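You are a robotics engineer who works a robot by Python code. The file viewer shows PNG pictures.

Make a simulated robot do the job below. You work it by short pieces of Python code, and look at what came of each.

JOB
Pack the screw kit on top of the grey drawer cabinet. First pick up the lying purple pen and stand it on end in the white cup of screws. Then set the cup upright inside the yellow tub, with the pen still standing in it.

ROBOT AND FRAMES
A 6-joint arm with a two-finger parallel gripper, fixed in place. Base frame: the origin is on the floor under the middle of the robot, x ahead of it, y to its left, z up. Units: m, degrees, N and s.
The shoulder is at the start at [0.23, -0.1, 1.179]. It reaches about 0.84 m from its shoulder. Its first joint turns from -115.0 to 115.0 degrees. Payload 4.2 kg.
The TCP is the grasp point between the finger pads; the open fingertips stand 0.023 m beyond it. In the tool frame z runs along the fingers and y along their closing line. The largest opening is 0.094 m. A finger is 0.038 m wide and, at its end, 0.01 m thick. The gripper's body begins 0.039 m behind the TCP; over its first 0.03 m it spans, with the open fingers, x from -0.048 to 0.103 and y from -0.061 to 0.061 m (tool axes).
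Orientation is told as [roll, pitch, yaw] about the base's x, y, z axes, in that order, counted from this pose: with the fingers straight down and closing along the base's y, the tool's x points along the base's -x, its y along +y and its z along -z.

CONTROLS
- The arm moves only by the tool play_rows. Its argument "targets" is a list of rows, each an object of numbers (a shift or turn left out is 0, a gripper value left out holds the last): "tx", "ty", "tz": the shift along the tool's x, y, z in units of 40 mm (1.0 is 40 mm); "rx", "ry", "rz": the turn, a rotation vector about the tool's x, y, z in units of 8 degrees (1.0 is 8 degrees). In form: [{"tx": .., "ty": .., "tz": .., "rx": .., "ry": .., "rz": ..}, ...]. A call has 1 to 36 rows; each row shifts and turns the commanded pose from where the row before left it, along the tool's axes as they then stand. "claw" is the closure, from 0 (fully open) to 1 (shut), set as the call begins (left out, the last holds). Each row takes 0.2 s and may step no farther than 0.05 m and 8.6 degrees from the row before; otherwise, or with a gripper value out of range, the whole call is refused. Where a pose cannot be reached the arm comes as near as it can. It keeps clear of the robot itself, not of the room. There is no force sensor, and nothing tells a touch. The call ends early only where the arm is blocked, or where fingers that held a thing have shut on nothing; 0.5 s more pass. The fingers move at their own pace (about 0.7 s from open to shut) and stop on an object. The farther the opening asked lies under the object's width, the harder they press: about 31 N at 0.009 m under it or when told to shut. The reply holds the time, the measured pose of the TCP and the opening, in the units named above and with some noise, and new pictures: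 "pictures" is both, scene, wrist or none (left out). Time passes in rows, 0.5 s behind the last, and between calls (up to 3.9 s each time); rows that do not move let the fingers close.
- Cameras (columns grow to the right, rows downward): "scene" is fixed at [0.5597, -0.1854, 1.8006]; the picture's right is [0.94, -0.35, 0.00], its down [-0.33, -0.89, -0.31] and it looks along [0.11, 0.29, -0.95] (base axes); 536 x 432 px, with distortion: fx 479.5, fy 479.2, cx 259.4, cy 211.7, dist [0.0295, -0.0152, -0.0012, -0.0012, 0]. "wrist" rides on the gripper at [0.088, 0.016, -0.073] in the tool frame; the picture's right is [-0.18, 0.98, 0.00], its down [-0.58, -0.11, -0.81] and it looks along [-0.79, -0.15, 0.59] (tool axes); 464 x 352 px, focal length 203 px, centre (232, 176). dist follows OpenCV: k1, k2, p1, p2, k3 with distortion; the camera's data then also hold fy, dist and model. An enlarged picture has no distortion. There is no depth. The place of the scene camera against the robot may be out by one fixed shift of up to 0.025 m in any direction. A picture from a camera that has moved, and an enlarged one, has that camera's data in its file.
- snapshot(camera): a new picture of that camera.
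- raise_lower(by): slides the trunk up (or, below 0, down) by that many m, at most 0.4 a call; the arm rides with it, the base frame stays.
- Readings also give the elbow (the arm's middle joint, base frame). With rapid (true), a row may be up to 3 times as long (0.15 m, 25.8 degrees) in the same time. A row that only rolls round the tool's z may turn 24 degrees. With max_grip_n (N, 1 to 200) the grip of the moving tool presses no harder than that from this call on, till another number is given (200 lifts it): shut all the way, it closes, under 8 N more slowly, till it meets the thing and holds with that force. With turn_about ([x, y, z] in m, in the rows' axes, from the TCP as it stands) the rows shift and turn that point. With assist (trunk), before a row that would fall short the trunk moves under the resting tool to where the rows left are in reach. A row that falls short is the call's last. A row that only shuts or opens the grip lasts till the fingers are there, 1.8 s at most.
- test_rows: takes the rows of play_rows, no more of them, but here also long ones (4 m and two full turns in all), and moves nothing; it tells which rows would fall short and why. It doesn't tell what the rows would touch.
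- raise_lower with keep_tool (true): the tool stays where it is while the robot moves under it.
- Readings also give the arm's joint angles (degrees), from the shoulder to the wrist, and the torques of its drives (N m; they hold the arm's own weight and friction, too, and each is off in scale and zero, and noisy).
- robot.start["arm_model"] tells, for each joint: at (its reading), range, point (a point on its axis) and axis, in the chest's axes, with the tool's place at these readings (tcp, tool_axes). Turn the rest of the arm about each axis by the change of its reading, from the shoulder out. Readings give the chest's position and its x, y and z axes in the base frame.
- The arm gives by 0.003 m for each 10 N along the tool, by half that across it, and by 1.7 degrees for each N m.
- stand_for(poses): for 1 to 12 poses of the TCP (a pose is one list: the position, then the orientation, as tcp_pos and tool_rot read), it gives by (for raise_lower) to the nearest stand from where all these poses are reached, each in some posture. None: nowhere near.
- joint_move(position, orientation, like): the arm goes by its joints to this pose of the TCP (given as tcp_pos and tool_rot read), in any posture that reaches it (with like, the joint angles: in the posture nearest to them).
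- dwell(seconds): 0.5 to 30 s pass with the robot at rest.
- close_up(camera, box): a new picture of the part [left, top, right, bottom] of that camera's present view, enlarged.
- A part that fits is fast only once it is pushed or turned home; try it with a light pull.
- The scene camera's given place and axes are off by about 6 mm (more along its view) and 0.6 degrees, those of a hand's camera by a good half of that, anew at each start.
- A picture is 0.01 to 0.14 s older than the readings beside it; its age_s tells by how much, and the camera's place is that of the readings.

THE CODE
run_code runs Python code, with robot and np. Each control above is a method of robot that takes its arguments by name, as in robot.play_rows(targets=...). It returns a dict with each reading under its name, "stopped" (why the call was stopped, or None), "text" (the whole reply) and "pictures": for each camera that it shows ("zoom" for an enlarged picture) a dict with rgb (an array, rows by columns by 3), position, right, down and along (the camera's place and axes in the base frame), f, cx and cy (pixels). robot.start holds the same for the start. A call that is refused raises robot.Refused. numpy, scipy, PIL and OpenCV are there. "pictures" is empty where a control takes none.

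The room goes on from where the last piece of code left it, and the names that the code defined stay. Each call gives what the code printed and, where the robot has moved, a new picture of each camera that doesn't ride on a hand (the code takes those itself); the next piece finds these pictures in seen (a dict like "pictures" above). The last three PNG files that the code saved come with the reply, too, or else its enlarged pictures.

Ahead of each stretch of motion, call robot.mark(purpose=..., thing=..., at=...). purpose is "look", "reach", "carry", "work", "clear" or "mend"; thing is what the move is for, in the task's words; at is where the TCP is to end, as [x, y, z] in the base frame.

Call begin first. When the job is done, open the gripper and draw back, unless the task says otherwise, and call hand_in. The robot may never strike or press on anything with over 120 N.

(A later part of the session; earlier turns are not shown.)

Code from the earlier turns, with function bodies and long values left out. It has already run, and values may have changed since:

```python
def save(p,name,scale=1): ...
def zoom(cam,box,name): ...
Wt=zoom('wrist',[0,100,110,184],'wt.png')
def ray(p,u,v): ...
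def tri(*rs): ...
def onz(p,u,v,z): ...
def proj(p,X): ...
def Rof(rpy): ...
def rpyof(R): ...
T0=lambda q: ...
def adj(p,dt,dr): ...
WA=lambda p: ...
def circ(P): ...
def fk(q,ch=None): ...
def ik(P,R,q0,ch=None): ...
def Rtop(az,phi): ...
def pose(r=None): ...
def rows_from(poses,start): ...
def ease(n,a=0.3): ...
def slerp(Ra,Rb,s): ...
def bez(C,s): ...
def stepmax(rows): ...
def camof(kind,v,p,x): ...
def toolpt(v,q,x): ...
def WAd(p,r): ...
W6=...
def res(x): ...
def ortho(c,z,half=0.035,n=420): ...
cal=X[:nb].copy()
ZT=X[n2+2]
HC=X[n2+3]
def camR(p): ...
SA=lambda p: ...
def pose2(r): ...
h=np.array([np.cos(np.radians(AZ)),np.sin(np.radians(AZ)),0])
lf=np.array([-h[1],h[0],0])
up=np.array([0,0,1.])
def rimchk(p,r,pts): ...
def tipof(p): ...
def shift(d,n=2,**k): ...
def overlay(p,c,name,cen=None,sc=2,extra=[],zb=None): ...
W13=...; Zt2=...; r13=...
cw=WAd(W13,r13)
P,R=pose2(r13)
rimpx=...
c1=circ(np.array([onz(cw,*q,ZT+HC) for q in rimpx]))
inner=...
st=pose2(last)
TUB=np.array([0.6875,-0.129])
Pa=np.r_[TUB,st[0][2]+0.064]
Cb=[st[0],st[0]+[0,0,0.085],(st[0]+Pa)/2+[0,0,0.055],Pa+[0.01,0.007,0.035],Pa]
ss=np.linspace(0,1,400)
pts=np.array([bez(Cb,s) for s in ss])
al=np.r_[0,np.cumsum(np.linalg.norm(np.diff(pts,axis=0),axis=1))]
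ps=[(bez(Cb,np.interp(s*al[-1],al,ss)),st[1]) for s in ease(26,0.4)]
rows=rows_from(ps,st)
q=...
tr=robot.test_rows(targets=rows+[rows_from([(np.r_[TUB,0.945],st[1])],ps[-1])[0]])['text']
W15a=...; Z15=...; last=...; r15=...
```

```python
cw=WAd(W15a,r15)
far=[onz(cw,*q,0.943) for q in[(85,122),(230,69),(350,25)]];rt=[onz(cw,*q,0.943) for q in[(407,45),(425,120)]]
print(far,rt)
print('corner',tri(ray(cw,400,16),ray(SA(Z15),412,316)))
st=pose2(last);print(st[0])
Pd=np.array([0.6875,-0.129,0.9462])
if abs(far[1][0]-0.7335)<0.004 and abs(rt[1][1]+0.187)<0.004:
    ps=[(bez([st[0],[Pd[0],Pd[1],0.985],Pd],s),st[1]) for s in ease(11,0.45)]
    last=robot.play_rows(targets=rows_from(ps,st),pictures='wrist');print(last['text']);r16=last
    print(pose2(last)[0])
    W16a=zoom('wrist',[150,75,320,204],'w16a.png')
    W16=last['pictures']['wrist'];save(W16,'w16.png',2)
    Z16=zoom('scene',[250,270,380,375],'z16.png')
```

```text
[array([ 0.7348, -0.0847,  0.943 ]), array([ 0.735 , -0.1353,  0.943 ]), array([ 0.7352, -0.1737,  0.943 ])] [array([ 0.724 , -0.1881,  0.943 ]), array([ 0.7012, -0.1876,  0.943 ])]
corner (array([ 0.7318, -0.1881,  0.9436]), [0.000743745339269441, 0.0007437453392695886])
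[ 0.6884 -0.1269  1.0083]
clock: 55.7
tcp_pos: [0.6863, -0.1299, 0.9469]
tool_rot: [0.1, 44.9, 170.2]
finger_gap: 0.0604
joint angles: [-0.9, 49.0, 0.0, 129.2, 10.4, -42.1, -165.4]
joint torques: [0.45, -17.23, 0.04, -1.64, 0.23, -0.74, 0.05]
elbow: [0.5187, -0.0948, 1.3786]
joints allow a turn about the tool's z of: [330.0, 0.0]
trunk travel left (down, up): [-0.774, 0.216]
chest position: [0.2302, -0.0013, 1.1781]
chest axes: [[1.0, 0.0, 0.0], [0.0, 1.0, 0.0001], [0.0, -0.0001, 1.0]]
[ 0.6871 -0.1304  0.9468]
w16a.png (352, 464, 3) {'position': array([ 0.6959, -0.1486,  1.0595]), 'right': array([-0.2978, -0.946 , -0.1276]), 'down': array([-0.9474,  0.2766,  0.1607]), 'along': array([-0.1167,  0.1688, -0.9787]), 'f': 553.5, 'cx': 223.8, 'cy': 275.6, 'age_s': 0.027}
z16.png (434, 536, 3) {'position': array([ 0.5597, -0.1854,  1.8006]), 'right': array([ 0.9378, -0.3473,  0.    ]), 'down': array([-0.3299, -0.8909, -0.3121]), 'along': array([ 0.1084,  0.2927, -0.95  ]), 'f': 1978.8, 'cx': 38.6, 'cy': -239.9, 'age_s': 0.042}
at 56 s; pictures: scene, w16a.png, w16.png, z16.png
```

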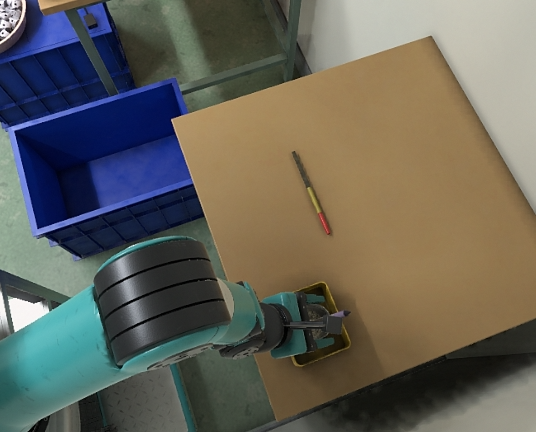

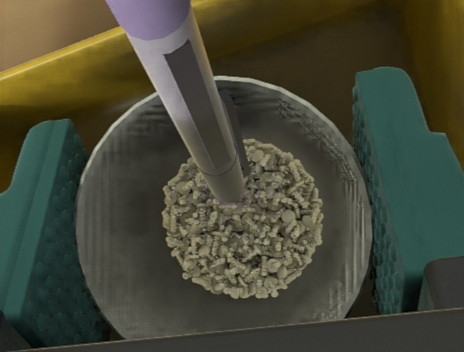

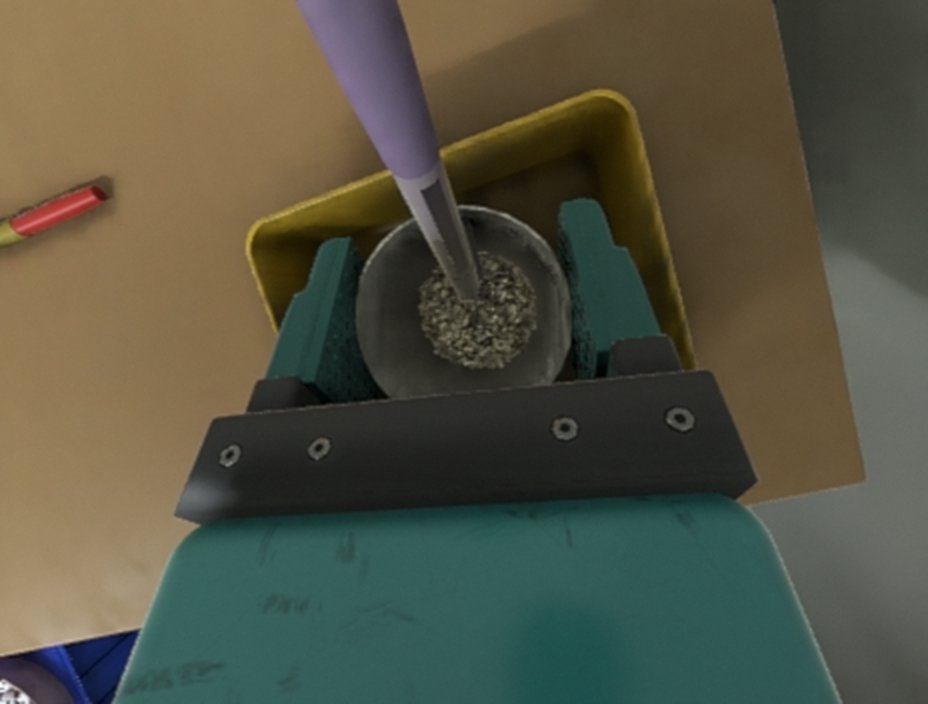

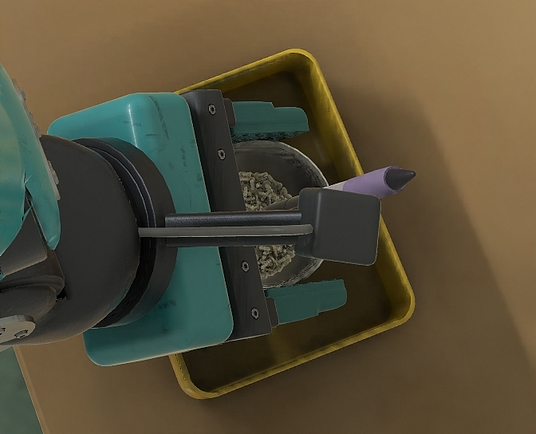

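```python
st=pose2(last)
Pe=st[0]-0.06*h+0.135*up;Re=Rtop(-13,45)
ps=[(bez([st[0],st[0]-0.015*h+0.06*up,Pe],s),slerp(st[1],Re,max(0,(s-0.35)/0.65))) for s in ease(12,0.45)]
rows=rows_from(ps,st);tr=robot.test_rows(targets=rows)['text'];print(tr,ik(Pe,Re,last['joint angles']))
if 'every row' in tr:
    robot.mark(purpose='clear',thing='white cup of screws',at=Pe.tolist())
    last=robot.play_rows(targets=[{}],claw=0.255,pictures='wrist');print(last['finger_gap'],last['tcp_pos'],last['joint torques'])
    if last['finger_gap']>0.067:
        last=robot.play_rows(targets=rows,pictures='wrist');print(last['text']);r17=last
    W17=last['pictures']['wrist'];save(W17,'w17.png',2)
    W17a=zoom('wrist',[120,0,320,152],'w17a.png')
    Z17=zoom('scene',[250,270,380,375],'z17.png')
```

```text
every row is in reach (array([  -5.8,   20.8,    0. ,  143.8,   14.9,  -27.2, -159.6]), 0.0)
0.0702 [0.686, -0.1301, 0.9468] [0.21, -17.89, 0.24, -2.03, 0.29, -0.83, 0.09]
clock: 63.7
tcp_pos: [0.6269, -0.1188, 1.0814]
tool_rot: [0.1, 45.0, 166.9]
finger_gap: 0.0702
joint angles: [-6.1, 20.6, 0.0, 143.7, 15.1, -26.8, -159.3]
joint torques: [-0.27, -12.0, -0.08, -4.26, 0.58, -0.72, 0.13]
elbow: [0.3857, -0.0803, 1.4903]
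joints allow a turn about the tool's z of: [330.0, -10.0]
trunk travel left (down, up): [-0.774, 0.216]
chest position: [0.2302, -0.0012, 1.178]
chest axes: [[1.0, 0.0, 0.0], [0.0, 1.0, 0.0], [0.0, 0.0, 1.0]]
w17a.png (352, 464, 3) {'position': array([ 0.6338, -0.1379,  1.1946]), 'right': array([-0.3497, -0.9277, -0.1304]), 'down': array([-0.9308,  0.3284,  0.1601]), 'along': array([-0.1056,  0.1774, -0.9784]), 'f': 469.7, 'cx': 259.8, 'cy': 407.6, 'age_s': 0.034}
z17.png (434, 536, 3) {'position': array([ 0.5597, -0.1854,  1.8006]), 'right': array([ 0.9378, -0.3473,  0.    ]), 'down': array([-0.3299, -0.8909, -0.3121]), 'along': array([ 0.1084,  0.2927, -0.95  ]), 'f': 1978.8, 'cx': 38.6, 'cy': -239.9, 'age_s': 0.048}
at 64 s; pictures: scene, w17.png, w17a.png, z17.png
```

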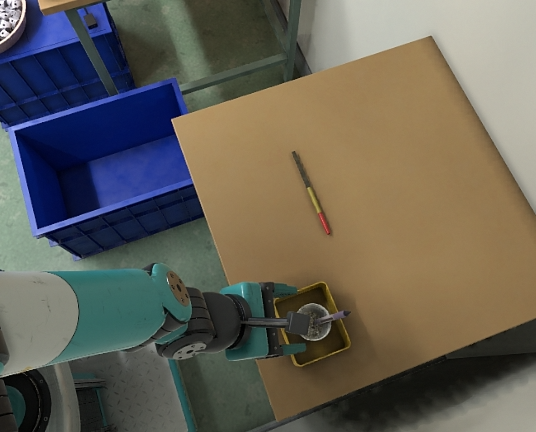

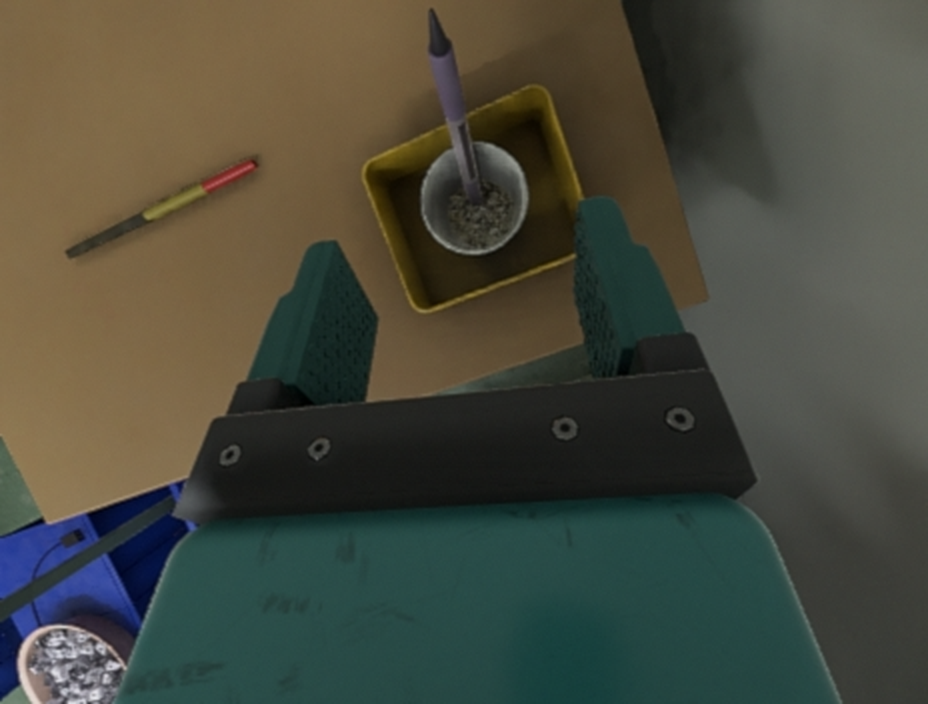

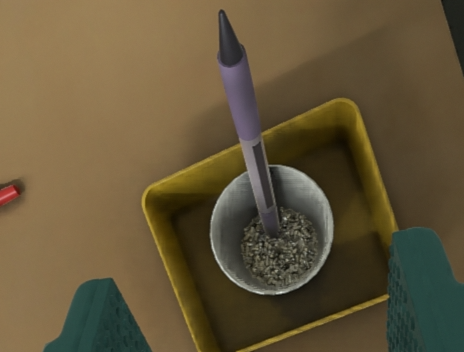

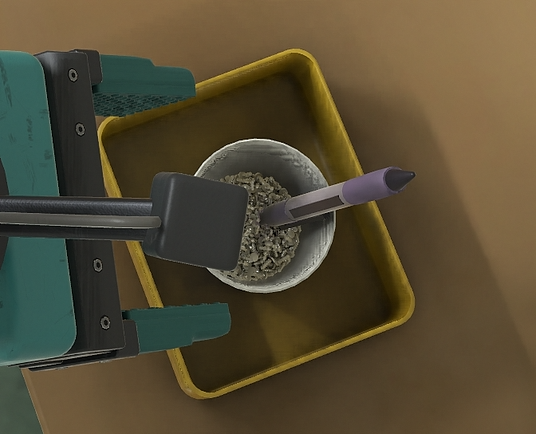

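```python
cw=WAd(W17a,r17)
T=tri(ray(cw,222,11),ray(SA(Z17),415,174));B=tri(ray(cw,272.5,231),ray(SA(Z17),266,217));print(T,B)
d=T[0]-B[0];print('lean',np.degrees(np.arccos(d[2]/np.linalg.norm(d))))
robot.dwell(seconds=4)
W18a=zoom('wrist',[120,0,320,152],'w18a.png')
Z18=zoom('scene',[250,270,380,375],'z18.png')
```

```text
(array([ 0.7353, -0.141 ,  1.0362]), [0.000523265271819281, 0.0005232652718192523]) (array([ 0.6931, -0.13  ,  0.9234]), [0.0002179412777894297, 0.0002179412777894012])
lean 21.116592539899976
w18a.png (352, 464, 3) {'position': array([ 0.6339, -0.1379,  1.1945]), 'right': array([-0.3497, -0.9277, -0.1307]), 'down': array([-0.9308,  0.3284,  0.1602]), 'along': array([-0.1056,  0.1777, -0.9784]), 'f': 469.7, 'cx': 259.8, 'cy': 407.6, 'age_s': 0.036}
z18.png (434, 536, 3) {'position': array([ 0.5597, -0.1854,  1.8006]), 'right': array([ 0.9378, -0.3473,  0.    ]), 'down': array([-0.3299, -0.8909, -0.3121]), 'along': array([ 0.1084,  0.2927, -0.95  ]), 'f': 1978.8, 'cx': 38.6, 'cy': -239.9, 'age_s': 0.036}
at 68 s; pictures: scene, w18a.png, z18.png
```

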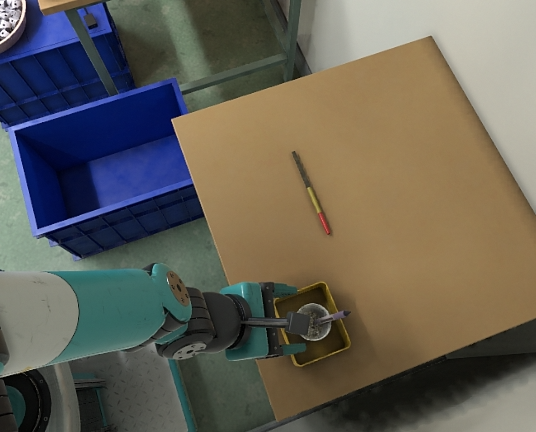

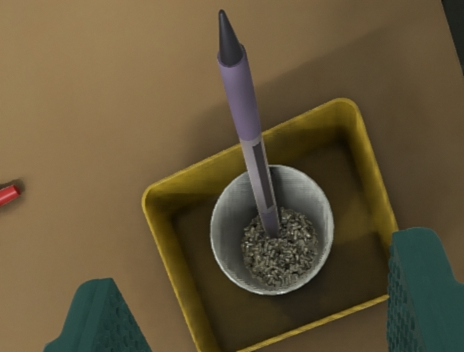

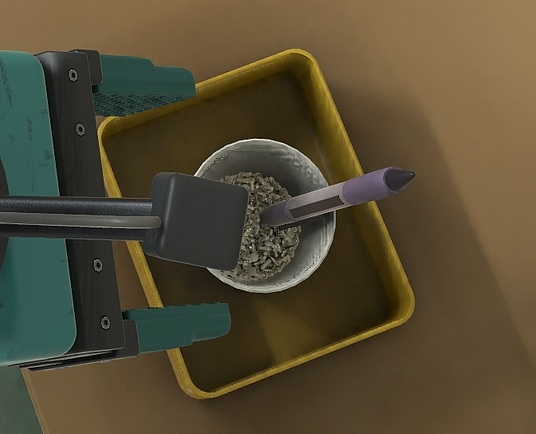

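Request:
hand_in()

```text
Handed in.
```

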